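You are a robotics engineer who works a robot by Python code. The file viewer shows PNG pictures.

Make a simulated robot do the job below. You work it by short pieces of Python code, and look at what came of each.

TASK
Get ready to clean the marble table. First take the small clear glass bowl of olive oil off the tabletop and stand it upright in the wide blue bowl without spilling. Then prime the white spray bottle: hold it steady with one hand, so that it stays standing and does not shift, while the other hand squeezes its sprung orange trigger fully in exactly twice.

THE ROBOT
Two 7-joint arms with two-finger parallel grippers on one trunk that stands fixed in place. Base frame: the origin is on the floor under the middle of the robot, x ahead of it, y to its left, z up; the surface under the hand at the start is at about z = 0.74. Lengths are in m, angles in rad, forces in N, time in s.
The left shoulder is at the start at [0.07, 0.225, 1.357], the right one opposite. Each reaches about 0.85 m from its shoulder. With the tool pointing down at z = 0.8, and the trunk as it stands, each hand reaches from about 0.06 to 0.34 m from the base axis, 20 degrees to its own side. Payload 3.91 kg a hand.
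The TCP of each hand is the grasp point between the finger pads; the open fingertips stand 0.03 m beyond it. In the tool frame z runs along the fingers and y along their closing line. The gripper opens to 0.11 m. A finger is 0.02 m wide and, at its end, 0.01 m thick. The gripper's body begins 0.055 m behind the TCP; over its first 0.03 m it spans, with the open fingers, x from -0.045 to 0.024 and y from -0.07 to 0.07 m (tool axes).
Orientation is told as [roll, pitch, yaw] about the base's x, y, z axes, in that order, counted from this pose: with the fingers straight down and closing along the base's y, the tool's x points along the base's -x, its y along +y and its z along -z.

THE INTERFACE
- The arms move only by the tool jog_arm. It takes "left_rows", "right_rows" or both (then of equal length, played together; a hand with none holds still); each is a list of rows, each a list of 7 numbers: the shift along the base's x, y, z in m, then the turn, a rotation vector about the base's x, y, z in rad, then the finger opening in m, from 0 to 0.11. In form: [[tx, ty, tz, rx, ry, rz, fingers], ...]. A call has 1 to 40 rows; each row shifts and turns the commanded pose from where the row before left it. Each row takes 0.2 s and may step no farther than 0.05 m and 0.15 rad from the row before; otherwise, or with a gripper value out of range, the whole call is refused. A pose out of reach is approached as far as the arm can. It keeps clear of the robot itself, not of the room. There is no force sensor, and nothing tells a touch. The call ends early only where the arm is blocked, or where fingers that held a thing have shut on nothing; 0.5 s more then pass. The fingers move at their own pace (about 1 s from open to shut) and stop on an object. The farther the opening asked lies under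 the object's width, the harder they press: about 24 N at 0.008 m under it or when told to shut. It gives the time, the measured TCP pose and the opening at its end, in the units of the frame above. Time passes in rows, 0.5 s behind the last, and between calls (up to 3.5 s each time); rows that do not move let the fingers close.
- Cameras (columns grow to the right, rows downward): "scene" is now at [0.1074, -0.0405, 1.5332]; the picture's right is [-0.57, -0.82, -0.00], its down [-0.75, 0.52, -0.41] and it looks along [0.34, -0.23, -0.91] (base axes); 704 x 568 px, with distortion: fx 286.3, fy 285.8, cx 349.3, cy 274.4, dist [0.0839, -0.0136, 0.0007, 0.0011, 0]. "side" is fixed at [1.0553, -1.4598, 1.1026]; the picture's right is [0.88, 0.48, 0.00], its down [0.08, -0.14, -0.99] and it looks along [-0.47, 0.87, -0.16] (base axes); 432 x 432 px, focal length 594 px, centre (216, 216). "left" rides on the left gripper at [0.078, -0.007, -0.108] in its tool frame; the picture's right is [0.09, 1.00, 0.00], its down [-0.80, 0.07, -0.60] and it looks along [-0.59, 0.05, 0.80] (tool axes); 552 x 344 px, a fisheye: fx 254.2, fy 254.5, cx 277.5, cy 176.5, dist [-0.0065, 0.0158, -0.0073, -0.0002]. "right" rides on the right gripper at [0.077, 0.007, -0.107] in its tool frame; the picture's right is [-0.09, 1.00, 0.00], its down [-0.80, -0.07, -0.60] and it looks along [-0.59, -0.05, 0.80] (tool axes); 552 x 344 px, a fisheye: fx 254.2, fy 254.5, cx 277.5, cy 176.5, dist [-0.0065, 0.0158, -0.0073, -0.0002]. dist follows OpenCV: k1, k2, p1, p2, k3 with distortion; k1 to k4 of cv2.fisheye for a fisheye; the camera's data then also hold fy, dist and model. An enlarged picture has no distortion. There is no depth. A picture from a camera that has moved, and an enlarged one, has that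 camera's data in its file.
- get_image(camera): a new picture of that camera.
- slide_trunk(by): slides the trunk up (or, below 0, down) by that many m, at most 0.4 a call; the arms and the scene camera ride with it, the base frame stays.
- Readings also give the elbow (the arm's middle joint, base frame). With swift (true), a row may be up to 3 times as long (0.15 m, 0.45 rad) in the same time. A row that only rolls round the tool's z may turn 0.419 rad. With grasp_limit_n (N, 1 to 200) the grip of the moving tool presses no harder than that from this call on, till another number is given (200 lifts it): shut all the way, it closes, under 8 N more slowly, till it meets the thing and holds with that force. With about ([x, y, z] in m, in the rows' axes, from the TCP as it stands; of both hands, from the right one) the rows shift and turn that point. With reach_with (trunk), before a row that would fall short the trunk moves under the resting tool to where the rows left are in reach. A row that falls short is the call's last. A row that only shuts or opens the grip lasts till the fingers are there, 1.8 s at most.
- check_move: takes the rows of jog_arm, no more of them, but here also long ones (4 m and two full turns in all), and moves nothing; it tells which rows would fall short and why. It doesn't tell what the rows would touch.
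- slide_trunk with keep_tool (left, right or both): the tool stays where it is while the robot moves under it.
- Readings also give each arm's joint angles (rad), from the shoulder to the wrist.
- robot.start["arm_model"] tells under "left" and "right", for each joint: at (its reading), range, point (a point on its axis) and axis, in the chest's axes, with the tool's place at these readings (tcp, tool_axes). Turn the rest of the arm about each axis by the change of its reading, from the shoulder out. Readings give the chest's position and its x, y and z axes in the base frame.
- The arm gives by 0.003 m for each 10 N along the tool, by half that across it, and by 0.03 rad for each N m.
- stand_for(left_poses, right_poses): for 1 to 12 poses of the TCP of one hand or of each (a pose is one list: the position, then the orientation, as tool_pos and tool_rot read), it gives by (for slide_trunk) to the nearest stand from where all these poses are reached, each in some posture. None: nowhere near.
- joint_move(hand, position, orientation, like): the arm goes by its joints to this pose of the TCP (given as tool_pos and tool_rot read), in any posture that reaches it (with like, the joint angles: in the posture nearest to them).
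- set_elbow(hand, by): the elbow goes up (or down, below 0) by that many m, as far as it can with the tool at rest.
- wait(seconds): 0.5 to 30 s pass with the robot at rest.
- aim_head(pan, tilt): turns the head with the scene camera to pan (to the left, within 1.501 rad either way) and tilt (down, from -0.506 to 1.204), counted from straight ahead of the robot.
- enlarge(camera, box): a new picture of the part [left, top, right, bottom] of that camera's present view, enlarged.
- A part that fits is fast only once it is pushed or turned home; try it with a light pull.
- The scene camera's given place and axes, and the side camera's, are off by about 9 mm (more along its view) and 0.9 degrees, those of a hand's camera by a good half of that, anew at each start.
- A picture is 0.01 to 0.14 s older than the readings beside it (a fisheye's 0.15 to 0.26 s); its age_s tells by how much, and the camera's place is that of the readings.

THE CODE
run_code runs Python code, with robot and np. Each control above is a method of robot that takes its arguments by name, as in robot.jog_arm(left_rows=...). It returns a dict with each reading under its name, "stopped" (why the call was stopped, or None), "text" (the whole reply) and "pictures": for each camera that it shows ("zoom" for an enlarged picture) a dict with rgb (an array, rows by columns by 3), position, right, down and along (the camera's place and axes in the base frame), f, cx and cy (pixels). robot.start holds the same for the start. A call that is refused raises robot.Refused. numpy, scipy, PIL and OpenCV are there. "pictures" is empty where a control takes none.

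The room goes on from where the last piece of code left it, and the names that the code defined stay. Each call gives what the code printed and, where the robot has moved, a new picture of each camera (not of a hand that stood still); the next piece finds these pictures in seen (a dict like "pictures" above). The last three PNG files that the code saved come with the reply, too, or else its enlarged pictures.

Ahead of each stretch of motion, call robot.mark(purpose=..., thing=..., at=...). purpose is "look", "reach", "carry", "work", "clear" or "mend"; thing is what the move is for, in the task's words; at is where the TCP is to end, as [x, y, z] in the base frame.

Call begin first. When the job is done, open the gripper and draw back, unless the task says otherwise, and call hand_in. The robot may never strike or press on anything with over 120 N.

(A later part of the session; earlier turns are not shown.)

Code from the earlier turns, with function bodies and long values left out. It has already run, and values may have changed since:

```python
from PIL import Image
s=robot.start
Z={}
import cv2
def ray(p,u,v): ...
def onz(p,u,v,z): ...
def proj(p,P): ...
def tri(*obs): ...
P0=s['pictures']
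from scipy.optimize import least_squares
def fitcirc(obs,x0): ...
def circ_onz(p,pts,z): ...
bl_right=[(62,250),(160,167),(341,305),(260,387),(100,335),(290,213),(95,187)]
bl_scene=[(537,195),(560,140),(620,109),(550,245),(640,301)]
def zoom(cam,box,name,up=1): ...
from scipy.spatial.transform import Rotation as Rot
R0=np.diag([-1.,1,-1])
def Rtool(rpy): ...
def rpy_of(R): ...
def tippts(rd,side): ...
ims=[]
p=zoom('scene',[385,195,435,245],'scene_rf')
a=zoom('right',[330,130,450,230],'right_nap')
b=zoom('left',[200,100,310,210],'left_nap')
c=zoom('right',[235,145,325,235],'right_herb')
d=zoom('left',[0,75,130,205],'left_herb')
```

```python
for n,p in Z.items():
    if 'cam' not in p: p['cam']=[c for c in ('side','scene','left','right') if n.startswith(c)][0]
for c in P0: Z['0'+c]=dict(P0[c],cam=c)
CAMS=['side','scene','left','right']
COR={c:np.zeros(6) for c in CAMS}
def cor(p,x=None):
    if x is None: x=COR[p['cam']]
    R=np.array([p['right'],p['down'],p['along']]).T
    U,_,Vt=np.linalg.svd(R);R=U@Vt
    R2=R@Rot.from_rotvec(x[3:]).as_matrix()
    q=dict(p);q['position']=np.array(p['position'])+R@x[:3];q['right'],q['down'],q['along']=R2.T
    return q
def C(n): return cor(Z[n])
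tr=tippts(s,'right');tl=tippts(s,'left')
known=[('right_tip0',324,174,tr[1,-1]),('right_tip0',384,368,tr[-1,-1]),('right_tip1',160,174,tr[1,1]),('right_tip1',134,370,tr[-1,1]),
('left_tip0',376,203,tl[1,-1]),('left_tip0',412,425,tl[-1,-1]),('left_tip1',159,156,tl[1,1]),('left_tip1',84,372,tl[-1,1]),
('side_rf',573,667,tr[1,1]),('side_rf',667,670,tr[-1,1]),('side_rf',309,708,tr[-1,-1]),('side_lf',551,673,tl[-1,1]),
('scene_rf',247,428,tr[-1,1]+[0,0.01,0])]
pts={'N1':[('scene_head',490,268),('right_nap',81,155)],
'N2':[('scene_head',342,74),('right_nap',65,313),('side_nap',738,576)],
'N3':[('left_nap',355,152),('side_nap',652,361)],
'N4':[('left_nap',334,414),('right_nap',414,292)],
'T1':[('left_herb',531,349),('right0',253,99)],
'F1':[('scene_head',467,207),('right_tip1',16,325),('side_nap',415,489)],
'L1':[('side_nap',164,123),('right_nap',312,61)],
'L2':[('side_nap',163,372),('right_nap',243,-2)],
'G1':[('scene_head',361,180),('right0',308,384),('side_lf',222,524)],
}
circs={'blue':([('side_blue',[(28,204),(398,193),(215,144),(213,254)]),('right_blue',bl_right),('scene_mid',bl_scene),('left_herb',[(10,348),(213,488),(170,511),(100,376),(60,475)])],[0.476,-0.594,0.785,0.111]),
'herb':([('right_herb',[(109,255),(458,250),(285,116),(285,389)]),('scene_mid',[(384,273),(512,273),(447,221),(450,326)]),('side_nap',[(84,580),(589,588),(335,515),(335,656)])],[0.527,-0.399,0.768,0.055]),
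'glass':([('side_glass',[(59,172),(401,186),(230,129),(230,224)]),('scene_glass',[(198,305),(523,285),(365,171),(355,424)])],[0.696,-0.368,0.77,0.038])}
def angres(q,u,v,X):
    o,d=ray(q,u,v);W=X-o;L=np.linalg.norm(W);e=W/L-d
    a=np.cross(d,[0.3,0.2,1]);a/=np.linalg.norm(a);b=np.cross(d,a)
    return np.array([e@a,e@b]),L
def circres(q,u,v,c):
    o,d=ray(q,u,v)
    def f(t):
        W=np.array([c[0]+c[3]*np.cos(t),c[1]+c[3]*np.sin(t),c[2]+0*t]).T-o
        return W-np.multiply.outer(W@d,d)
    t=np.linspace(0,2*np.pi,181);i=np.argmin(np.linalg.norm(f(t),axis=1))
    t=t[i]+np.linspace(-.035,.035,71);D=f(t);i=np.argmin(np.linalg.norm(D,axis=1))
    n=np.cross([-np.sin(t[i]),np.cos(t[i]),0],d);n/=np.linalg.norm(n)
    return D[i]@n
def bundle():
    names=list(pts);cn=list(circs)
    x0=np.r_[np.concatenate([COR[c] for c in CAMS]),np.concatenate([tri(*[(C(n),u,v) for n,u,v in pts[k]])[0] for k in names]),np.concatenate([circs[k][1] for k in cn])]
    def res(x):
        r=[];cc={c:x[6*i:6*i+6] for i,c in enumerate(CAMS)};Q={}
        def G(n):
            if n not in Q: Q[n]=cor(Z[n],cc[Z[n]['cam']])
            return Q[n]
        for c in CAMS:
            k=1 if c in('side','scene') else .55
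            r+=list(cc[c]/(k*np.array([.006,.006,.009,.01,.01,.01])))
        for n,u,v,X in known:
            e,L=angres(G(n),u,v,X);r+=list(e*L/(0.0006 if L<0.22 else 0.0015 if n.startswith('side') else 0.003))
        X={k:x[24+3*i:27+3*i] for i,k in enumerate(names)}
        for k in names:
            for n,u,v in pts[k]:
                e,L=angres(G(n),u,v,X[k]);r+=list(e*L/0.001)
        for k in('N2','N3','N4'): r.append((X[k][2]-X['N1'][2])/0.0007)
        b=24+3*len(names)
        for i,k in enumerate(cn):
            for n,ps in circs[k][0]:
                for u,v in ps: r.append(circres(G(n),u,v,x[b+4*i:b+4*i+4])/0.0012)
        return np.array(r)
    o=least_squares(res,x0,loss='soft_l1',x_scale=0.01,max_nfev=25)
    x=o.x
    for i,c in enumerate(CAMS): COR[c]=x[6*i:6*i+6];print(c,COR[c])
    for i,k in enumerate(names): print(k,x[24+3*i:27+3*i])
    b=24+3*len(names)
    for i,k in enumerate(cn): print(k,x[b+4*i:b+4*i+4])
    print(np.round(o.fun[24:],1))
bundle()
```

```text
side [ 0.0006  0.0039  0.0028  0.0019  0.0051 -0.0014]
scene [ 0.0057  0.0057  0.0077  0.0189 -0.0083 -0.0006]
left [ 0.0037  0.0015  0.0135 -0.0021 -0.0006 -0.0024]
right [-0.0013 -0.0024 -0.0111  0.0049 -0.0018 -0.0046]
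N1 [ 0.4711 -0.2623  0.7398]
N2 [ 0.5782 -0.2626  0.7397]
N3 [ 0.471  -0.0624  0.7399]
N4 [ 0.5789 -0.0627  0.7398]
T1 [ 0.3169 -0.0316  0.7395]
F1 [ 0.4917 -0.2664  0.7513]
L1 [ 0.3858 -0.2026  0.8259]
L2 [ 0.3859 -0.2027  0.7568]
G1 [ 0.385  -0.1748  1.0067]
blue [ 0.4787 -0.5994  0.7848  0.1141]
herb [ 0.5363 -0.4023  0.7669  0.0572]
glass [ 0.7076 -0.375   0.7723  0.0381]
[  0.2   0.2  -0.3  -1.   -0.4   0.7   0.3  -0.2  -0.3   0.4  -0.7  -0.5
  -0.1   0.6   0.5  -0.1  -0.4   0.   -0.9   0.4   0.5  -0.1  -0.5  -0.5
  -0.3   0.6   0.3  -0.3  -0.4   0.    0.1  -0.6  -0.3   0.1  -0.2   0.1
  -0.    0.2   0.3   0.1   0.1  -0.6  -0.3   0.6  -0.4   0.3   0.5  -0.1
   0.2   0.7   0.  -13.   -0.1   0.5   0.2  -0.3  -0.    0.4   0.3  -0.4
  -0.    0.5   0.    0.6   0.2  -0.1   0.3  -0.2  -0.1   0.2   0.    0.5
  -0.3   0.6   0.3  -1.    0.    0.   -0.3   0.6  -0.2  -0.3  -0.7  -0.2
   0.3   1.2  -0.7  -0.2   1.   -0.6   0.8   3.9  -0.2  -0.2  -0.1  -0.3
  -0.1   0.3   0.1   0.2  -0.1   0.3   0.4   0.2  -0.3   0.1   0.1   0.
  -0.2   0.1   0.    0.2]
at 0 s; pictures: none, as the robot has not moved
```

```python
pts['F1']=pts['F1'][:2]
circs['blue'][0][3]=('left_herb',[(10,348),(213,488),(170,511),(100,376)])
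bundle()
print('groove rear',tri((C('scene_head'),361,180),(C('right0'),308,384),(C('side_lf'),222,524)))
print('groove front',tri((C('right0'),368,439),(C('side_lf'),515,502)))
g0=onz(C('scene_head'),361,180,1.0067);g1=onz(C('scene_head'),160,160,1.0067)
print('heading',np.degrees(np.arctan2(*(g1-g0)[1::-1])))
print('cap',tri((C('side_lf'),331,820),(C('scene_head'),287,292)))
zoom('right',[440,150,520,230],'right_head',1.6)
zoom('side',[195,150,275,270],'side_b2',2.5)
zoom('right',[380,85,470,175],'right_body',1.6)
```

```text
side [ 0.0001  0.0036  0.0038  0.0017  0.0054 -0.0013]
scene [ 0.0055  0.0053  0.0067  0.0182 -0.0077 -0.0015]
left [ 0.0042  0.0015  0.0135 -0.0019 -0.0032 -0.0035]
right [-0.0012 -0.0024 -0.011   0.0048 -0.0025 -0.0049]
N1 [ 0.4708 -0.2625  0.74  ]
N2 [ 0.578  -0.2627  0.7399]
N3 [ 0.471  -0.063   0.7401]
N4 [ 0.5786 -0.0633  0.74  ]
T1 [ 0.3169 -0.0322  0.7396]
F1 [ 0.4893 -0.2694  0.7358]
L1 [ 0.3858 -0.2029  0.826 ]
L2 [ 0.386  -0.2031  0.757 ]
G1 [ 0.385  -0.1749  1.0066]
blue [ 0.4786 -0.5994  0.7851  0.1139]
herb [ 0.5361 -0.4024  0.7671  0.0571]
glass [ 0.7072 -0.3748  0.7725  0.0381]
[ 0.3  0.3 -0.2 -0.9 -0.5  0.7  0.3 -0.2 -0.3  0.4 -0.7 -0.5 -0.   0.6
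  0.6 -0.1 -0.4  0.1 -0.9  0.4  0.5 -0.1 -0.4 -0.6 -0.4  0.6  0.5 -0.4
 -0.6  0.1  0.3 -0.8 -0.5  0.1 -0.2  0.2 -0.   0.2  0.2  0.2  0.1 -0.6
 -0.2  0.6 -0.4  0.3  0.5 -0.1 -0.2  9.4  0.7 -1.5  0.2 -0.3 -0.   0.3
  0.2 -0.3 -0.   0.4  0.1  0.6  0.1 -0.2  0.3 -0.2 -0.1  0.2  0.   0.5
 -0.2  0.6  0.3 -1.   0.1  0.1 -0.3  0.7 -0.1 -0.2 -0.7 -0.2  0.3  1.2
 -0.6 -0.   0.3  0.   0.3 -0.2 -0.3 -0.1 -0.2 -0.1  0.3 -0.   0.3 -0.2
  0.3  0.4  0.1 -0.3  0.   0.1  0.  -0.1  0.1  0.   0.2]
groove rear (array([ 0.385 , -0.1749,  1.0067]), [0.0005946033572407913, 0.00027251681266159903, 0.00036632962751932067])
groove front (array([ 0.4263, -0.1253,  1.009 ]), [0.0007646747449949128, 0.0007646747449946778])
heading 48.82480047623082
cap (array([ 0.3997, -0.1538,  0.9454]), [0.0005023163881018564, 0.0005023163881016588])
at 0 s; pictures: right_head.png, side_b2.png, right_body.png
```

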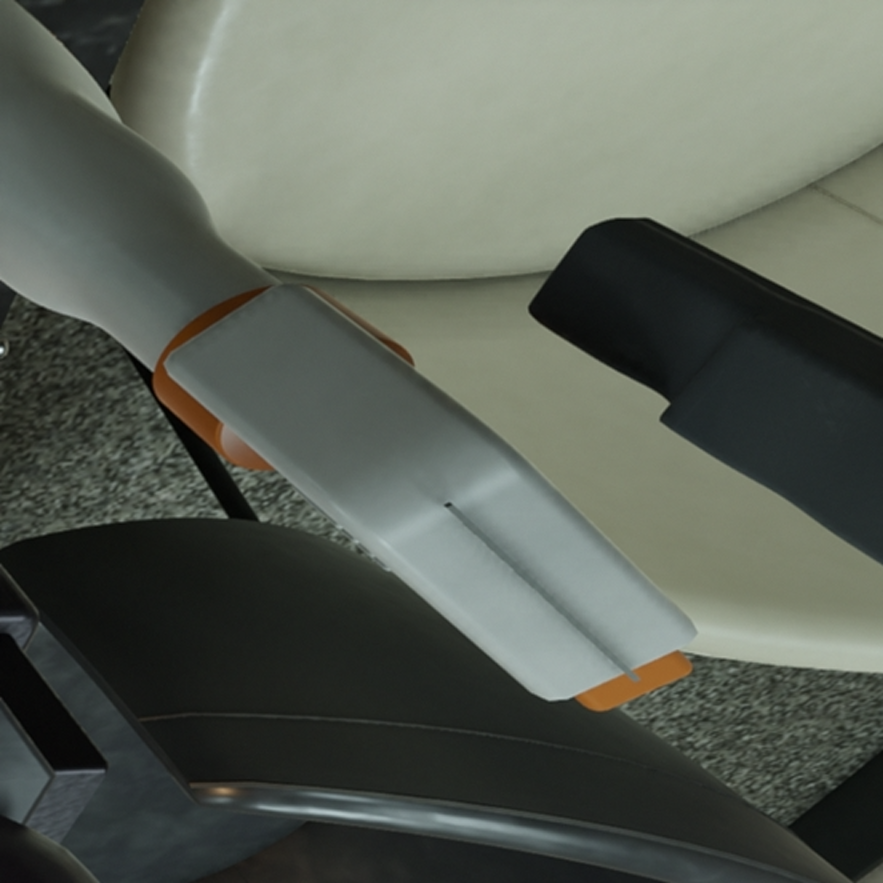

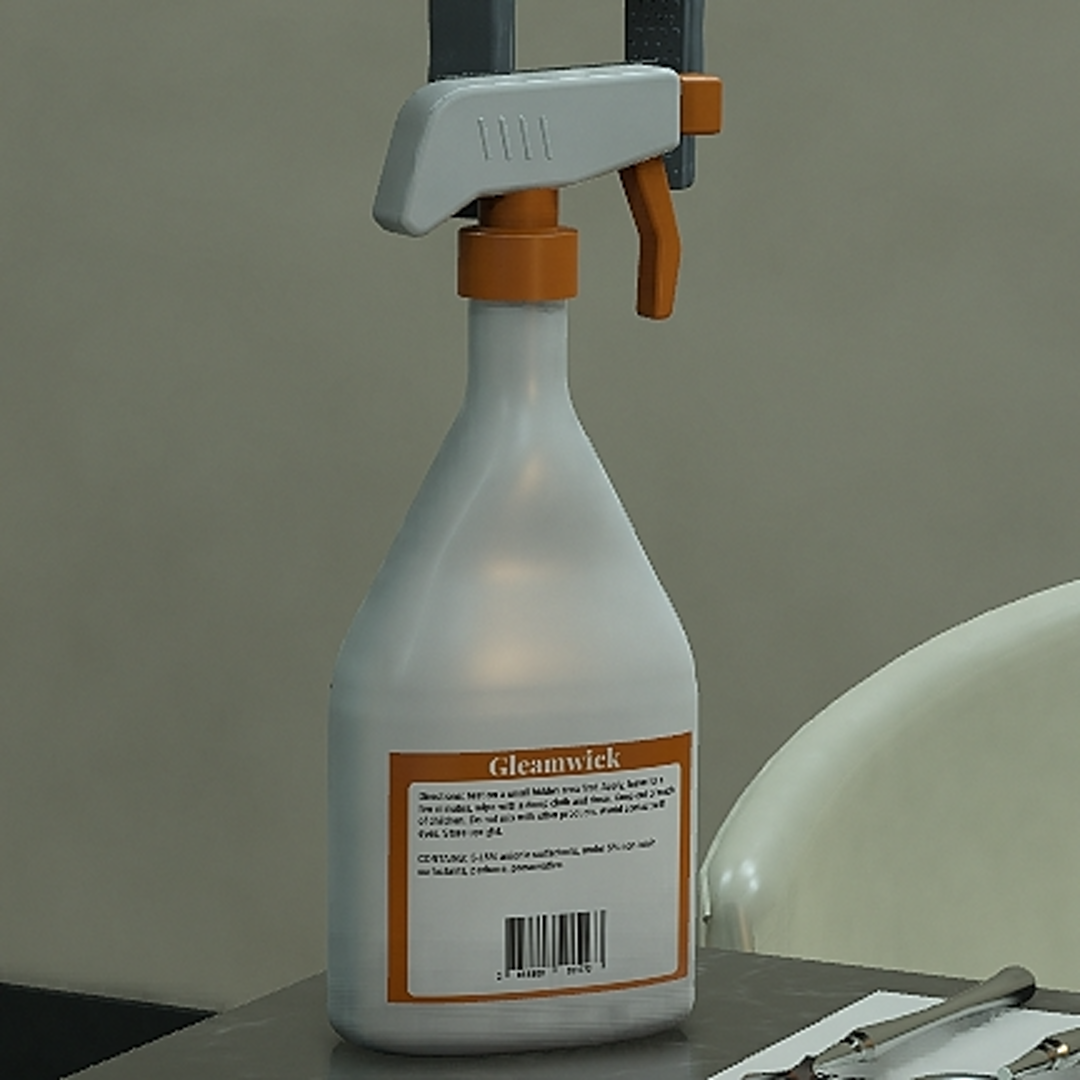

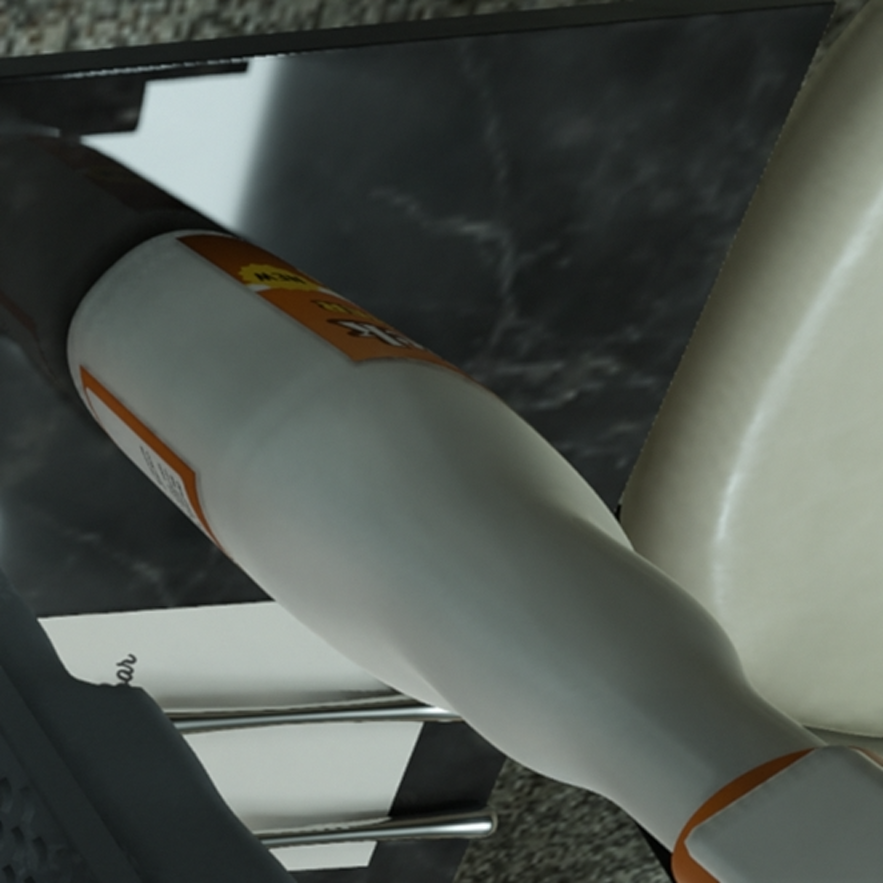

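```python
del pts['F1']
known.append(('right_head',652,218,tl[1,-1]))
pts['G1'][1]=('right_head',446,504)
pts['G2']=[('right_head',637,681),('side_lf',515,502)]
pts['T1'][1]=('right_body',833,3)
pts['L1']=[('side_b2',388,753),('right_body',196,472)]
pts['L2']=[('side_b2',387,1001),('right_body',80,365)]
bundle()
g0=onz(C('scene_head'),361,180,1.0067);g1=onz(C('scene_head'),160,160,1.008)
print('heading',np.degrees(np.arctan2(*(g1-g0)[1::-1])))
G1=tri(*[(C(n),u,v) for n,u,v in pts['G1']])[0];G2=tri(*[(C(n),u,v) for n,u,v in pts['G2']])[0]
hd=np.arctan2(*(G2-G1)[1::-1]);print(np.degrees(hd))
eu=np.array([np.cos(hd),np.sin(hd),0]);ev=np.array([-np.sin(hd),np.cos(hd),0]);ez=np.array([0,0,1.])
def onplane(p,u,v,P,n):
    o,d=ray(p,u,v);return o+d*((P-o)@n)/(d@n)
B=onplane(C('side_b2'),518,262,G1,ev);B[2]=0;print('axis',B)
def bc(X): return np.array([(X-B)@eu,(X-B)@ev,X[2]])
def bw(u,v,z): return B+u*eu+v*ev+z*ez
q=C('side_b2')
for n,u,v,off in [('cap L',458,262,0),('cap R',578,262,0),('cap top',518,229,0),('cap bot',518,296,0),('neck L',469,340,0),('neck R',568,340,0),('neck bot',518,390,0),('tail bot near',415,238,-.012),('tail rear near',400,222,-.012),('tail rear far',372,215,.012),('trig tip front',671,316,-.006),('trig tip rear near',651,319,-.006),('trig tip rear far',637,314,.006),('trig knee front',682,236,-.006),('knee rear',657,232,-.006),('trig top front',664,158,-.006),('trig top rear',634,168,-.006),('nozzle',722,105,-.007),('shoulder',697,680,-0.015),('body L',329,800,0.015),('base',518,1052,-.025)]:
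    print(n,bc(onplane(q,u,v,B+off*ev,ev)))
print('label rear edge',bc(tri(*[(C(n),u,v) for n,u,v in pts['L1']])[0]))
q=C('right_body')
for u,v in [(178,238),(355,361),(80,365),(196,472)]: print(bc(onplane(q,u,v,bw(-0.045,0,0),eu)))
for u,v in [(250,245),(400,333),(150,470),(230,560)]: print('sil',bc(onplane(q,u,v,bw(-0.02,0,0),eu)))
print('cam',bc(q['position']))
```

```text
side [ 0.0004  0.0035  0.0042  0.0018  0.0052 -0.0019]
scene [ 0.0062  0.0057  0.0079  0.0189 -0.009  -0.0003]
left [ 0.0041  0.0015  0.0136 -0.0019 -0.0029 -0.0034]
right [-0.0014 -0.0022 -0.0113  0.0057 -0.0013 -0.0057]
N1 [ 0.4707 -0.2622  0.7402]
N2 [ 0.5778 -0.2624  0.7401]
N3 [ 0.4709 -0.0629  0.7403]
N4 [ 0.578  -0.0631  0.7403]
T1 [ 0.3174 -0.0323  0.7403]
L1 [ 0.3853 -0.2027  0.826 ]
L2 [ 0.3853 -0.2026  0.7572]
G1 [ 0.3848 -0.175   1.0065]
G2 [ 0.4265 -0.1251  1.01  ]
blue [ 0.4786 -0.5991  0.7851  0.1139]
herb [ 0.536  -0.4021  0.7672  0.0571]
glass [ 0.7072 -0.3747  0.7727  0.0381]
[ 0.1  0.3 -0.3 -0.8 -0.3  0.6  0.5 -0.2 -0.2  0.4 -0.6 -0.5 -0.1  0.6
  0.5 -0.2 -0.3  0.  -0.9  0.3  0.5 -0.1 -0.3 -0.5 -0.3  0.6 -0.8 -0.1
  0.4 -0.  -0.3 -0.2  0.1 -0.4 -0.2 -0.1 -0.3  0.1 -0.   0.2  0.2  0.1
 -0.2 -0.3  0.1  0.5 -0.1  0.   0.1 -0.   0.1 -0.2 -0.   0.2  0.2 -0.2
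 -0.   0.3  0.1  0.8  0.2 -0.5  0.3  0.  -0.   0.2  0.  -0.2 -0.2  0.2
  0.1  0.5 -0.2  0.6  0.2 -0.9  0.1  0.  -0.3  0.8 -0.2 -0.2 -0.6 -0.1
  0.2  1.3 -0.5 -0.1  0.3 -0.   0.2 -0.2 -0.2  0.  -0.4 -0.1  0.2  0.2
  0.1 -0.2  0.3  0.4  0.1 -0.3  0.   0.1  0.1 -0.1  0.1  0.   0.2]
heading 49.563799138819974
50.13769993219551
axis [ 0.4003 -0.1566  0.    ]
cap L [-0.0178  0.      0.9566]
cap R [0.0179 0.     0.9554]
cap top [-0.0001  0.      0.9651]
cap bot [0.0001 0.     0.9467]
neck L [-0.0144  0.      0.9352]
neck R [0.0151 0.     0.934 ]
neck bot [0.0003 0.     0.9208]
tail bot near [-0.0354 -0.012   0.9648]
tail rear near [-0.0397 -0.012   0.9692]
tail rear far [-0.0382  0.012   0.969 ]
trig tip front [ 0.0434 -0.006   0.9402]
trig tip rear near [ 0.0374 -0.006   0.9396]
trig tip rear far [0.0387 0.006  0.9397]
trig knee front [ 0.0465 -0.006   0.9622]
knee rear [ 0.0389 -0.006   0.9635]
trig top front [ 0.0408 -0.006   0.9838]
trig top rear [ 0.0318 -0.006   0.9813]
nozzle [ 0.0577 -0.007   0.9979]
shoulder [ 0.0485 -0.015   0.8395]
body L [-0.0493  0.015   0.807 ]
base [-0.0092 -0.025   0.7411]
label rear edge [-0.0449 -0.0181  0.826 ]
[-0.045   0.018   0.7478]
[-0.045   0.0171  0.8354]
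[-0.045  -0.0181  0.7579]
[-0.045  -0.0181  0.8265]
sil [-0.02    0.0288  0.7344]
sil [-0.02    0.0294  0.8055]
sil [-0.02   -0.0257  0.7782]
sil [-0.02   -0.0275  0.8265]
cam [-0.2836 -0.0108  1.1533]
at 0 s; pictures: none, as the robot has not moved
```

```python
AM=s['arm_model']
def fk(side,q,chest):
    m=AM[side];R=np.eye(3);t=np.zeros(3);P=[]
    for i in range(7):
        p=np.array(m['point'][i]);a=np.array(m['axis'][i]);a=a/np.linalg.norm(a)
        P.append(R@p+t)
        Ri=Rot.from_rotvec(a*(q[i]-m['at'][i])).as_matrix()
        t=R@(p-Ri@p)+t;R=R@Ri
    A=np.array(s['chest axes']).T
    return A@(R@np.array(m['tcp'])+t)+chest,A@R@np.array(m['tool_axes']).T,np.array(P)@A.T+chest
def ik(side,pos,R,chest,q0,w=0.01):
    rg=np.array(AM[side]['range'])
    def f(q):
        p,Rr,_=fk(side,q,chest)
        return np.r_[(p-pos)*10,Rot.from_matrix(Rr@R.T).as_rotvec()*2,w*(q-q0)]
    o=least_squares(f,np.clip(q0,rg[:,0]+.021,rg[:,1]-.021),bounds=(rg[:,0]+.02,rg[:,1]-.02))
    return o.x,np.linalg.norm(o.fun[:6])
ch0=np.array(s['chest position'])
GL=np.array([0.7072,-0.3747,0.7727]);BL=np.array([0.4786,-0.5991,0.785])
d2r=np.pi/180
rp=[[*GL[:2],0.772,0,-35*d2r,-10*d2r],[*GL[:2],0.85,0,-35*d2r,-10*d2r],[*BL[:2],0.778,0,-35*d2r,-10*d2r],[*bw(-0.11,0,0.85),0,-65*d2r,hd],[*bw(-0.015,0,0.812),0,-65*d2r,hd]]
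lp=[[*s['left_tool_pos'],0,0,0]]*3+[[*bw(0.015,0.08,0.943),0,-90*d2r,hd-np.pi/2],[*bw(0.015,0.012,0.943),0,-90*d2r,hd-np.pi/2]]
print(robot.stand_for(right_poses=rp)['text'])
print(robot.stand_for(right_poses=rp,left_poses=lp)['text'])
for dz in (-0.12,-0.16,-0.2):
    print(dz)
    ch=ch0+[0,0,dz]
    for side,ps in (('right',rp),('left',lp[2:])):
        q=np.array(s[side+'_joint angles'])
        for p in ps:
            q,e=ik(side,np.array(p[:3]),Rtool(p[3:]),ch,q);print(side,q.round(2),round(e,3),fk(side,q,ch)[2][3].round(2))
```

```text
by: -0.3
by: None
-0.12
right [ 0.97  0.58 -1.19  0.68 -0.54 -0.33  1.48] 0.0 [ 0.29 -0.37  1.09]
right [ 1.03  0.72 -1.13  0.94 -0.71 -0.44  1.58] 0.0 [ 0.28 -0.41  1.12]
right [ 0.62  1.39 -1.32  1.26 -0.25  0.01  1.64] 0.0 [ 0.12 -0.52  1.18]
right [ 0.37  1.57 -1.58  2.07  0.43  0.33  0.82] 0.0 [ 0.08 -0.52  1.22]
right [ 0.46  1.26 -1.53  1.93  0.31  0.15  0.82] 0.0 [ 0.12 -0.5   1.14]
left [ 0.15 -0.14 -0.75  2.03  0.   -1.99  0.76] 0.565 [0.13 0.17 0.95]
left [-0.17  0.44 -1.12  2.05  0.47 -0.02  0.03] 0.0 [0.03 0.34 0.96]
left [-0.03  0.27 -1.09  1.88  0.41 -0.08  0.06] 0.0 [0.07 0.29 0.94]
-0.16
right [ 0.98  0.66 -1.14  0.84 -0.63 -0.41  1.51] 0.0 [ 0.28 -0.39  1.07]
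right [ 1.06  0.76 -1.08  1.02 -0.82 -0.49  1.61] 0.0 [ 0.28 -0.42  1.09]
right [ 0.69  1.48 -1.33  1.37 -0.33 -0.    1.66] 0.0 [ 0.1  -0.52  1.16]
right [ 0.47  1.7  -1.62  2.19  0.38  0.32  0.84] 0.0 [ 0.06 -0.52  1.21]
right [ 0.54  1.36 -1.57  2.06  0.28  0.11  0.85] 0.0 [ 0.11 -0.51  1.13]
left [ 0.16 -0.16 -0.75  2.09  0.   -1.99  0.76] 0.761 [0.13 0.17 0.91]
left [-0.18  0.44 -1.1   2.16  0.46 -0.12 -0.03] 0.0 [0.03 0.34 0.92]
left [-0.04  0.26 -1.07  1.98  0.4  -0.19  0.01] 0.0 [0.07 0.28 0.9 ]
-0.2
right [ 1.01  0.72 -1.09  0.95 -0.72 -0.46  1.55] 0.0 [ 0.28 -0.41  1.04]
right [ 1.1   0.78 -1.02  1.07 -0.92 -0.52  1.65] 0.0 [ 0.28 -0.42  1.06]
right [ 0.78  1.56 -1.33  1.46 -0.41 -0.01  1.67] 0.0 [ 0.09 -0.52  1.14]
right [ 0.61  1.82 -1.67  2.3   0.3   0.33  0.88] 0.0 [ 0.04 -0.52  1.2 ]
right [ 0.67  1.46 -1.62  2.17  0.23  0.08  0.9 ] 0.0 [ 0.1  -0.52  1.11]
left [ 0.19 -0.18 -0.75  2.14  0.   -1.99  0.76] 0.954 [0.14 0.16 0.87]
left [-0.18  0.41 -1.09  2.26  0.45 -0.23 -0.09] 0.0 [0.03 0.33 0.88]
left [-0.04  0.23 -1.06  2.08  0.39 -0.29 -0.03] 0.0 [0.07 0.28 0.86]
at 0 s; pictures: scene, side
```

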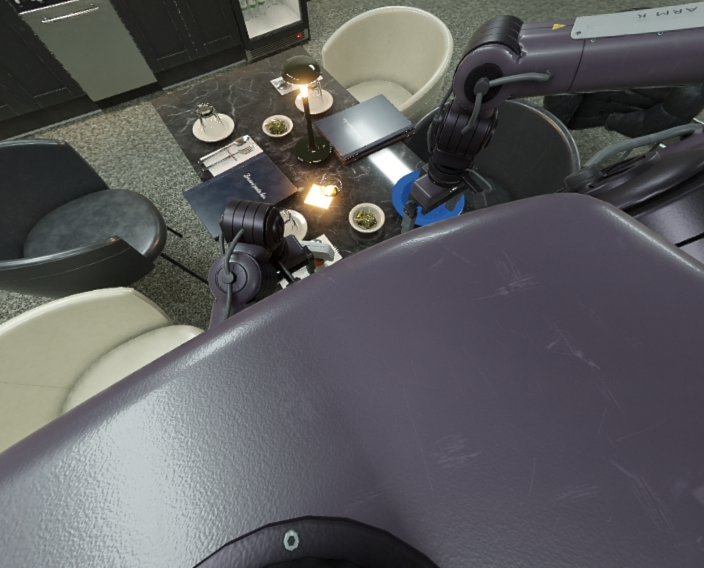

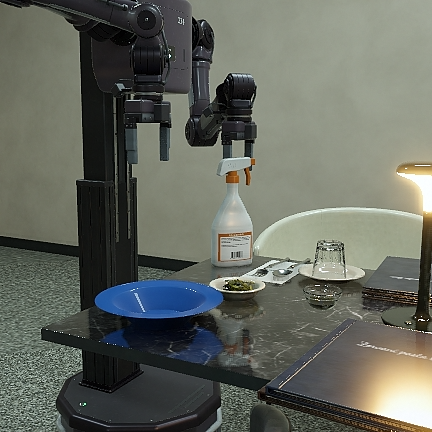

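```python
for th in (30,35,40,45):
    print(th,[robot.stand_for(right_poses=[[*GL[:2],z,0,-th*d2r,-12*d2r]])['text'] for z in (0.772,0.83)])
for p in rp[2:]: print(robot.stand_for(right_poses=[p])['text'])
for p in lp[3:]: print(robot.stand_for(left_poses=[p])['text'])
cur=dict(s)
def pose(side,rd=None):
    rd=rd or cur
    return np.array(rd[side+'_tool_pos']),Rtool(rd[side+'_tool_rot'])
def longrow(p0,Ra,p1,Rb,w): return [*map(float,p1-p0),*map(float,Rot.from_matrix(Rb@Ra.T).as_rotvec()),w]
p0,Ra=pose('right')
for th in (35,40):
  for dz in (0.12,0.16,0.2,0.25):
    print(th,dz,robot.check_move(right_rows=[longrow(p0,Ra,np.array([*GL[:2],0.772+dz]),Rtool([0,-th*d2r,-12*d2r]),0.11)])['text'])
p0,Ra=pose('left')
print(robot.check_move(left_rows=[longrow(p0,Ra,bw(0.015,0.09,1.1),Rtool([0,-90*d2r,hd-np.pi/2]),0.11)])['text'])
print('chair top',tri((C('0scene'),130,288),(C('0left'),525,190)))
for u,v in [(130,288),(60,300),(0,325),(200,330)]: print(onz(C('0scene'),u,v,0.76))
for u,v in [(255,245),(300,212),(360,206),(420,213)]: print(onz(C('0side'),u,v,0.76),onplane(C('0side'),u,v,np.array([0,0.6,0]),np.array([0,1.,0])))
```

```text
30 ['by: -0.4', 'by: -0.3']
35 ['by: -0.4', 'by: -0.3']
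40 ['by: -0.4', 'by: -0.4']
45 ['by: -0.4', 'by: -0.3']
by: -0.2
by: 0.0
by: 0.0
by: 0.0
by: 0.0
35 0.12 every row is in reach
35 0.16 every row is in reach
35 0.2 every row is in reach
35 0.25 every row is in reach
40 0.12 every row is in reach
40 0.16 every row is in reach
40 0.2 every row is in reach
40 0.25 every row is in reach
every row is in reach
chair top (array([0.4222, 0.1489, 1.0283]), [0.061951445908648706, 0.06195144590864861])
[0.7179 0.2851 0.76  ]
[0.7843 0.441  0.76  ]
[0.7938 0.5717 0.76  ]
[0.4944 0.176  0.76  ]
[0.3902 0.0037 0.76  ] [0.1192 0.6    0.6218]
[0.2887 0.6301 0.76  ] [0.2997 0.6    0.7649]
[0.4439 0.8987 0.76  ] [0.5213 0.6    0.8029]
[0.6879 0.8262 0.76  ] [0.7241 0.6    0.7935]
at 0 s; pictures: scene, side
```

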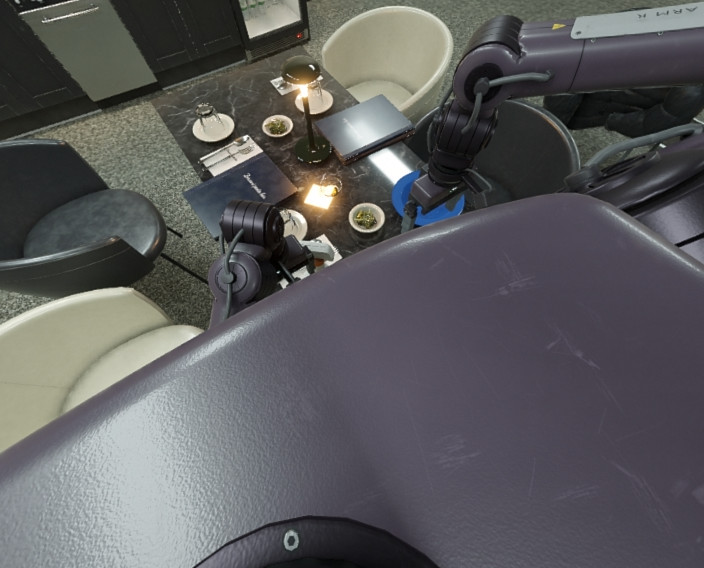

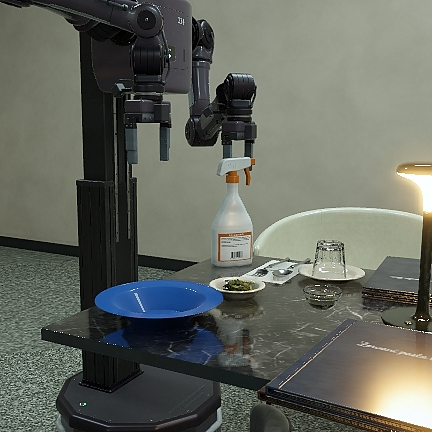

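```python
from scipy.spatial.transform import Slerp
def ease(n):
    t=np.linspace(0,1,n+1);return 0.35*t+0.65*(3*t**2-2*t**3)
def bez(P,t):
    P=[np.array(p,float) for p in P]
    while len(P)>1: P=[(1-t)*a+t*b for a,b in zip(P,P[1:])]
    return P[0]
def path(side,ctrl,Rb,w,n,w0=None,smooth=False,rot_end=1.0):
    p0,Ra=pose(side);T=ease(n)
    if smooth: t=np.linspace(0,1,n+1);T=10*t**3-15*t**4+6*t**5
    if Rb is None: Rb=Ra
    sl=Slerp([0,1],Rot.from_matrix([Ra,Rb]))
    ps=[(bez([p0]+list(ctrl),t),sl(float(np.clip(t/rot_end,0,1))).as_matrix()) for t in T]
    rows=[longrow(*a,*b,float(w if w0 is None else w0+(w-w0)*t)) for a,b,t in zip(ps,ps[1:],T[1:])]
    A=np.array(rows);assert np.linalg.norm(A[:,:3],axis=1).max()<.05 and np.linalg.norm(A[:,3:6],axis=1).max()<.15,(np.linalg.norm(A[:,:3],axis=1).max(),np.linalg.norm(A[:,3:6],axis=1).max())
    return rows,ps
def box(x0,x1,y0,y1,z0,z1,h=0.005):
    g=np.stack(np.meshgrid(*[np.linspace(a,b,max(2,int(abs(b-a)/h)+1)) for a,b in ((x0,x1),(y0,y1),(z0,z1))]),-1).reshape(-1,3);return g
def handcloud(p,R,w):
    h=w/2
    L=[box(-.01,.01,sg*h,sg*(h+.01),0,.03) for sg in(-1,1)]+[box(-.012,.012,sg*h,sg*(h+.016),-.055,0) for sg in(-1,1)]+[box(-.045,.024,-.07,.07,-.105,-.055,.007),box(.03,.097,-.025,.025,-.145,-.105,.008),box(-.045,.045,-.045,.045,-.24,-.105,.01)]
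    return np.vstack(L)@R.T+p
from scipy.spatial import cKDTree
bl=[box(-.053,.053,-.029,.029,.74,.84),box(-.04,.059,-.013,.013,.965,1.01),box(-.017,.017,-.017,.017,.92,.965),box(.035,.047,-.007,.007,.94,.985)]
for z in np.arange(.845,.92,.005):
    f=(z-.84)/.08;a=.053+(.014-.053)*f;b=.029+(.02-.029)*f;bl.append(box(-a,a,-b,b,z,z))
bl=np.vstack(bl);BT=cKDTree(B+bl@np.array([eu,ev,ez]))
RL=Rtool([0,-90*d2r,hd-np.pi/2]);RG=Rtool([0,-35*d2r,-12*d2r])
lrows,lps=path('left',[bw(0.035,0.10,0.99),bw(0.015,0.08,0.945)],RL,0.11,18)
print([round(BT.query(handcloud(p,R,.11))[0].min(),3) for p,R in lps])
pre=np.array([*GL[:2],0.772])-0.085*RG[:,2]
rrows,rps=path('right',[pre+[0,0,0.15]],RG,0.11,18)
print([round(BT.query(handcloud(p,R,.11))[0].min(),3) for p,R in rps],pre)
print(robot.check_move(left_rows=lrows,right_rows=rrows)['text'])
def upd(r):
    global cur
    cur=dict(cur,**r);print(r['text'] if r['stopped'] else {k:(np.round(r[k],4).tolist()) for k in r if k.endswith(('tool_pos','tool_rot','opening','elbow','position','angles')) or k=='clock'});return r
```

```text
[np.float64(0.016), np.float64(0.018), np.float64(0.018), np.float64(0.019), np.float64(0.02), np.float64(0.021), np.float64(0.023), np.float64(0.024), np.float64(0.026), np.float64(0.027), np.float64(0.028), np.float64(0.03), np.float64(0.031), np.float64(0.033), np.float64(0.034), np.float64(0.036), np.float64(0.037), np.float64(0.038), np.float64(0.038)]
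[np.float64(0.137), np.float64(0.133), np.float64(0.127), np.float64(0.122), np.float64(0.119), np.float64(0.116), np.float64(0.116), np.float64(0.121), np.float64(0.129), np.float64(0.136), np.float64(0.147), np.float64(0.148), np.float64(0.147), np.float64(0.15), np.float64(0.154), np.float64(0.158), np.float64(0.162), np.float64(0.166), np.float64(0.17)] [ 0.6595 -0.3646  0.8416]
every row is in reach
at 0 s; pictures: scene, side
```

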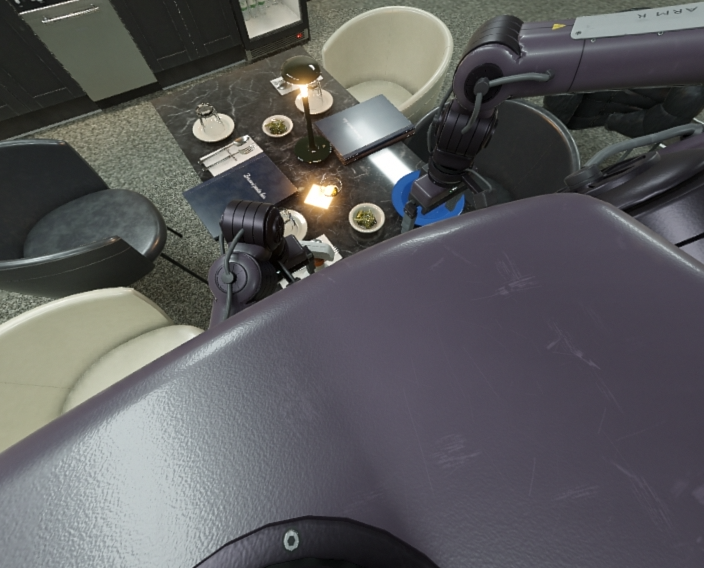

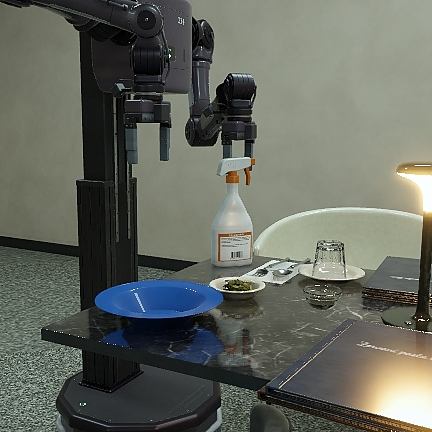

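```python
robot.mark(purpose='reach',thing='small clear glass bowl of olive oil',at=[float(GL[0]),float(GL[1]),0.775])
r=upd(robot.jog_arm(left_rows=lrows,right_rows=rrows))
```

```text
{'clock': 4.8, 'left_tool_pos': [0.3486, -0.0925, 0.9453], 'left_tool_rot': [1.153, -1.565, -1.855], 'left_opening': 0.1098, 'left_joint angles': [0.674, 0.25, -2.292, 1.499, 1.377, -0.291, 0.721], 'left_elbow': [0.2408, 0.2834, 1.1199], 'right_tool_pos': [0.6579, -0.362, 0.9932], 'right_tool_rot': [0.0, -0.614, -0.208], 'right_opening': 0.1101, 'right_joint angles': [0.77, 0.833, -0.787, 1.309, -0.827, -0.688, 1.616], 'right_elbow': [0.2286, -0.437, 1.2149], 'chest position': [0.0067, -0.0016, 1.3559]}
at 5 s; pictures: scene, right, left, side
```

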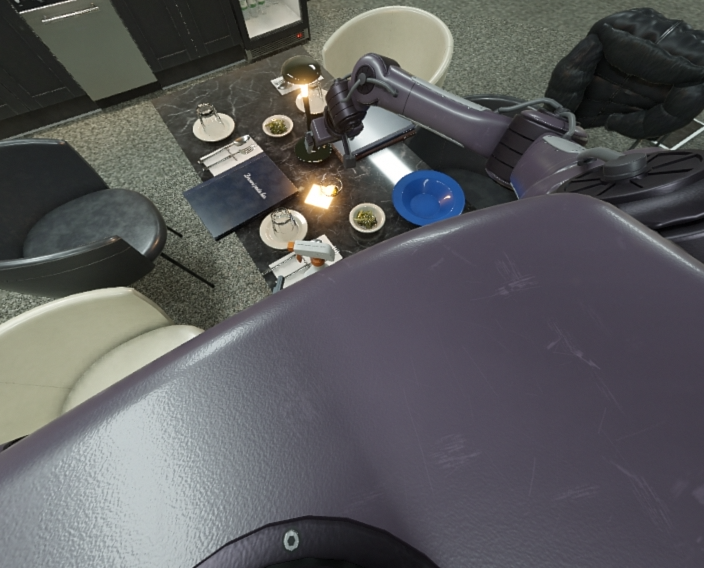

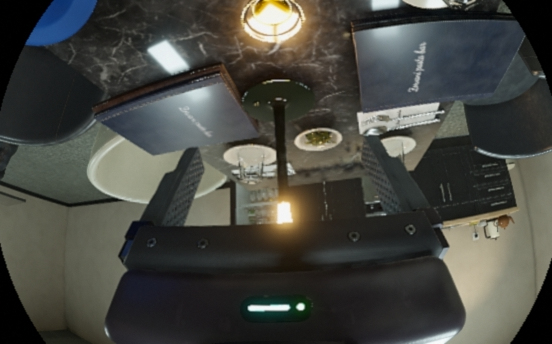

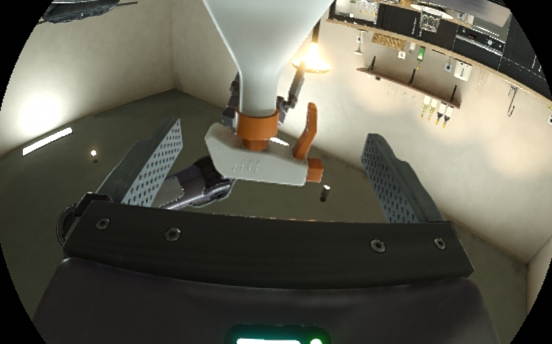

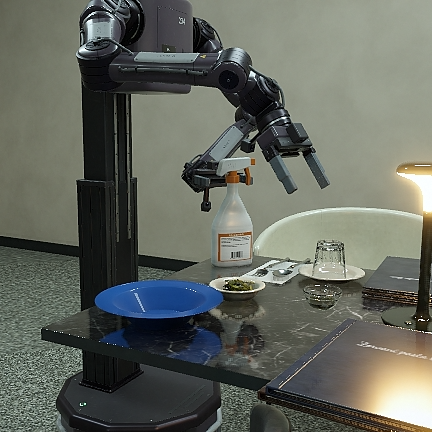

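```python
zoom('scene',[275,215,345,285],'scene_head1');zoom('scene',[385,160,475,240],'scene_blue1')
r=upd(robot.slide_trunk(by=-0.15,keep_tool='left'))
def circle(c,r,n=72):
    t=np.linspace(0,2*np.pi,n);return np.c_[c[0]+r*np.cos(t),c[1]+r*np.sin(t),np.full(n,c[2])]
def overlay(n,L,out=None,gain=1):
    im=np.ascontiguousarray(np.clip(Z[n]['rgb']*float(gain),0,255).astype(np.uint8));q=C(n)
    for P in L:
        for u,v in proj(q,P):
            if abs(u)<5000 and abs(v)<5000: cv2.circle(im,(int(round(u)),int(round(v))),1,(255,0,0),-1)
    Image.fromarray(im).save((out or n)+'.png')
overlay('scene_blue1',[circle(BL,.114),circle([*BL[:2],.745],.049)])
zoom('right',[210,40,350,180],'right_gl',1.5);overlay('right_gl',[circle(GL,.0381)])
zoom('side',[250,200,370,320],'side_gl',2)
```

```text
{'clock': 7.6, 'left_tool_pos': [0.348, -0.0938, 0.9459], 'left_tool_rot': [1.023, -1.565, -1.73], 'left_opening': 0.1098, 'left_joint angles': [0.906, 0.36, -2.243, 2.065, 1.407, -0.475, 0.386], 'left_elbow': [0.288, 0.3145, 1.0212], 'right_tool_pos': [0.6582, -0.3621, 0.8438], 'right_tool_rot': [-0.001, -0.611, -0.208], 'right_opening': 0.1101, 'right_joint angles': [0.78, 0.836, -0.801, 1.306, -0.829, -0.681, 1.625], 'right_elbow': [0.2297, -0.4388, 1.0671], 'chest position': [0.0046, -0.0022, 1.2058]}
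at 8 s; pictures: scene, right, left, side, scene_blue1.png, right_gl.png, side_gl.png
```

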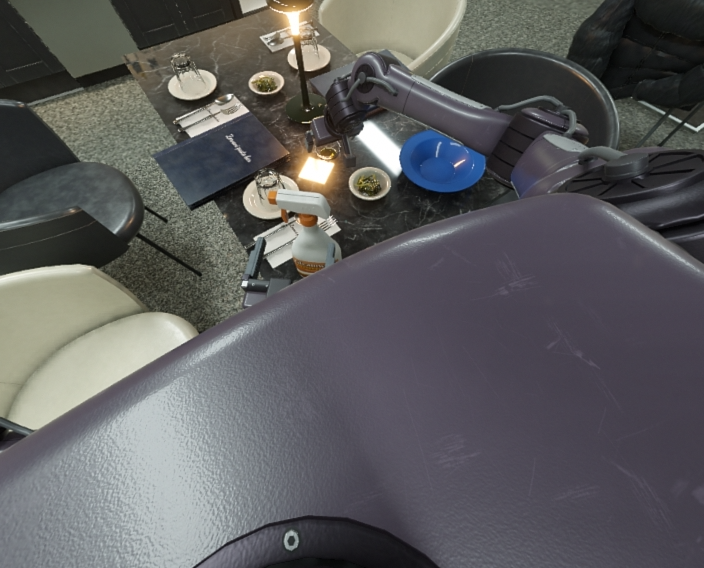

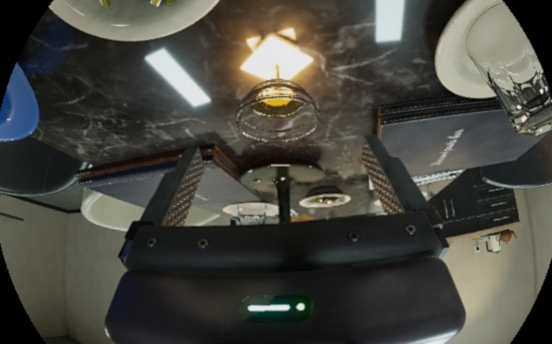

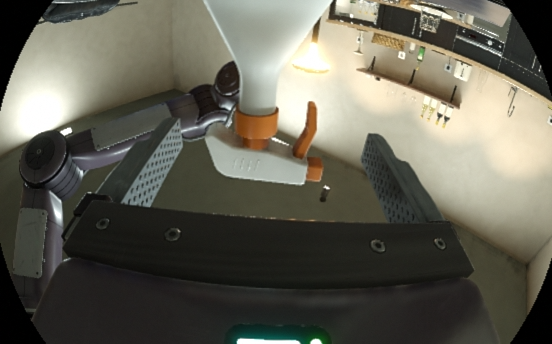

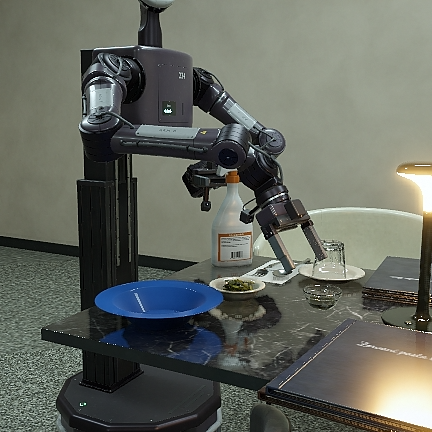

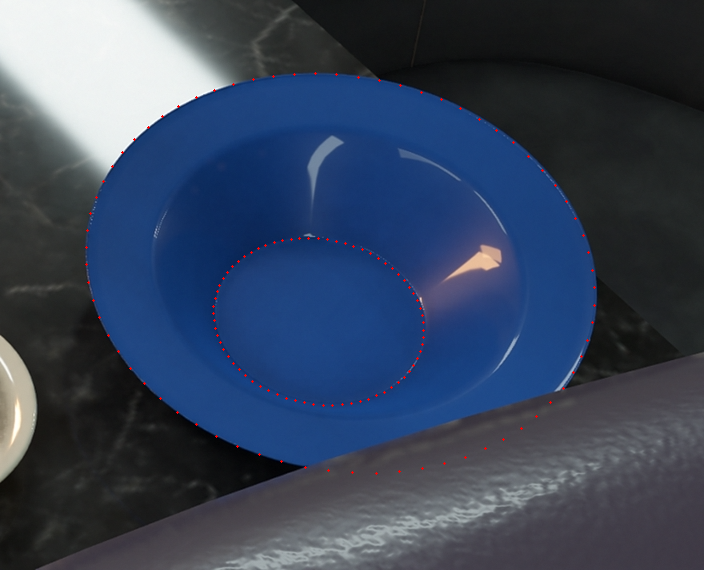

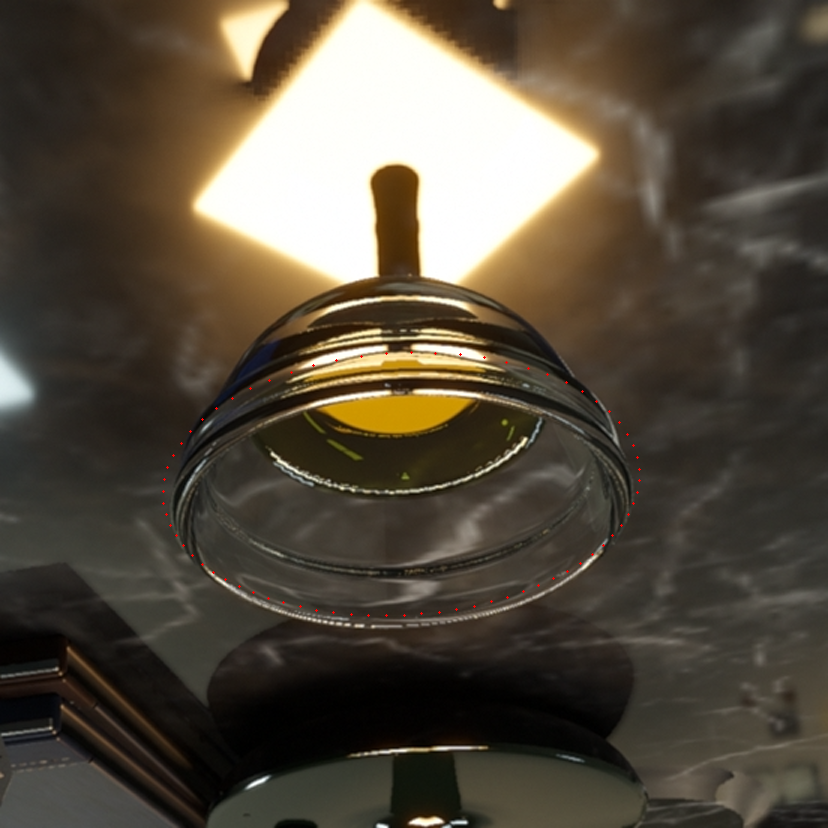

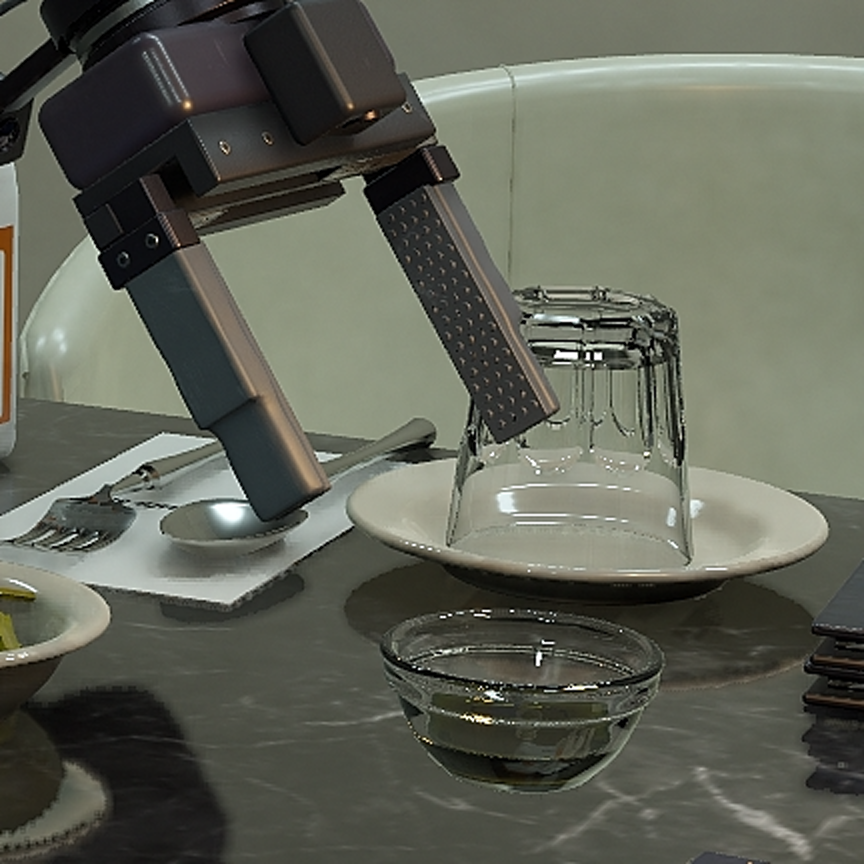

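```python
t2=tippts(cur,'right')
known+=[('side_gl',498,444,t2[1,1]),('side_gl',560,411,t2[-1,1]),('side_gl',331,488,t2[-1,-1])]
print([proj(C('side_gl'),t2[k]) for k in ((1,1),(-1,1),(-1,-1))])
circs['glass'][0].append(('right_gl',[(171,510),(633,503),(402,626),(402,378)]))
circs['glass']=(circs['glass'][0],[0.707,-0.375,0.773,0.038])
bundle()
for z in (0.772,0.774,0.776): print(circ_onz(C('right_gl'),[(171,510),(633,503),(402,626),(402,378)],z))
fl=[(164,260),(172,232),(200,221),(225,224),(175,288)]
for z in (0.742,0.745,0.748,0.752): print(z,circ_onz(C('right_blue'),fl,z),circ_onz(C('scene_blue1'),[(214,312),(310,237),(424,322),(335,406)],z))
print('floor far edge',[ (z,np.linalg.norm(onz(C('side_blue'),215,229,z)[:2]-BL[:2]).round(4)) for z in (0.742,0.744,0.746,0.748)])
```

```text
[array([[500.3905, 441.7167]]), array([[552.4181, 410.9672]]), array([[340.46  , 482.6627]])]
side [ 0.0016  0.0018  0.0037  0.0007  0.0045 -0.0043]
scene [ 0.0073  0.0075  0.0076  0.0219 -0.0108  0.0007]
left [ 0.0041  0.0013  0.0136 -0.0039 -0.0029 -0.0042]
right [-0.0015 -0.0027 -0.0115  0.0029 -0.0012 -0.006 ]
N1 [ 0.4714 -0.2622  0.7408]
N2 [ 0.5786 -0.2624  0.7407]
N3 [ 0.4714 -0.0629  0.7409]
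N4 [ 0.5785 -0.063   0.7409]
T1 [ 0.3178 -0.0324  0.7404]
L1 [ 0.3857 -0.2026  0.8262]
L2 [ 0.3859 -0.2026  0.7574]
G1 [ 0.3847 -0.175   1.0068]
G2 [ 0.4264 -0.125   1.0103]
blue [ 0.4794 -0.5992  0.7855  0.114 ]
herb [ 0.5368 -0.4021  0.7678  0.0572]
glass [ 0.7085 -0.375   0.7741  0.0379]
[-0.   0.3 -0.5 -0.8 -0.1  0.5  0.6 -0.2 -0.2  0.5 -0.6 -0.4 -0.1  0.5
  0.6 -0.2 -0.3  0.1 -0.8  0.4  0.4 -0.1 -0.1 -0.4 -0.3  0.6 -0.7 -0.1
  0.1  0.2 -1.5  1.3  0.9 -0.8  0.5  0.1 -0.3 -0.4  0.  -0.2 -0.1 -0.2
 -0.2  0.2 -0.   0.1  0.1  0.1 -0.1 -0.4  0.   0.6 -0.1  0.   0.1 -0.
  0.1 -0.2 -0.   0.2  0.2 -0.2 -0.   0.3  0.1  0.8  0.2 -0.6  0.3  0.
 -0.   0.2  0.  -0.2 -0.1  0.1  0.1  0.3 -0.1  0.4  0.1 -0.9  0.2 -0.1
 -0.2  0.8 -0.1 -0.1 -0.8 -0.1  0.4  1.1 -0.4 -0.1  0.3 -0.   0.4 -0.2
 -0.2  0.2 -0.4 -0.1  0.2  0.3  0.1 -0.3  0.3  0.4  0.1  0.2 -0.  -0.
  0.3  0.1  0.3 -0.1  0.8 -0.7 -0.3  0.4 -1. ]
(array([ 0.7134, -0.3762,  0.0382]), np.float64(1.1781153058193494e-05))
(array([ 0.7102, -0.3754,  0.0375]), np.float64(1.1577685225527823e-05))
(array([ 0.707 , -0.3746,  0.0369]), np.float64(1.1374217392043362e-05))
0.742 (array([ 0.4834, -0.6024,  0.0508]), np.float64(0.0012585522548826805)) (array([ 0.4807, -0.6021,  0.0496]), np.float64(0.0003035890715315029))
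0.745 (array([ 0.4815, -0.6008,  0.0504]), np.float64(0.0012493712189604253)) (array([ 0.4793, -0.5999,  0.0494]), np.float64(0.00030242316365958893))
0.748 (array([ 0.4796, -0.5991,  0.05  ]), np.float64(0.0012401901836905857)) (array([ 0.4778, -0.5978,  0.0492]), np.float64(0.00030125725571285983))
0.752 (array([ 0.4771, -0.597 ,  0.0495]), np.float64(0.001227948802936571)) (array([ 0.4759, -0.5949,  0.049 ]), np.float64(0.0002997027119198553))
floor far edge [(0.742, np.float64(0.0622)), (0.744, np.float64(0.0561)), (0.746, np.float64(0.05)), (0.748, np.float64(0.0439))]
at 8 s; pictures: none, as the robot has not moved
```

```python
GL=np.array([0.709,-0.3751,0.7745]);BL=np.array([0.4794,-0.5992,0.7855])
gp=np.array([*GL[:2],0.773])-0.012*RG[:,2]
robot.mark(purpose='reach',thing='small clear glass bowl of olive oil',at=gp.tolist())
rows,_=path('right',[gp],RG,0.094,8,w0=0.11)
r=upd(robot.jog_arm(right_rows=rows));print(gp)
zoom('right',[190,90,370,240],'right_gl2',1.5);overlay('right_gl2',[circle(GL,.0376)])
zoom('side',[275,245,365,335],'side_gl2',2)
```

```text
{'clock': 9.7, 'left_tool_pos': [0.3479, -0.0938, 0.9456], 'left_tool_rot': [1.221, -1.564, -1.922], 'left_opening': 0.1098, 'left_joint angles': [0.904, 0.36, -2.244, 2.063, 1.407, -0.473, 0.386], 'left_elbow': [0.288, 0.3161, 1.0217], 'right_tool_pos': [0.7019, -0.3744, 0.7812], 'right_tool_rot': [0.002, -0.61, -0.206], 'right_opening': 0.0941, 'right_joint angles': [0.852, 0.654, -0.885, 0.915, -0.63, -0.552, 1.393], 'right_elbow': [0.2645, -0.3945, 1.0551], 'chest position': [0.0047, -0.0021, 1.206]}
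[ 0.7023 -0.3737  0.7828]
at 10 s; pictures: scene, right, left, side, right_gl2.png, side_gl2.png
```

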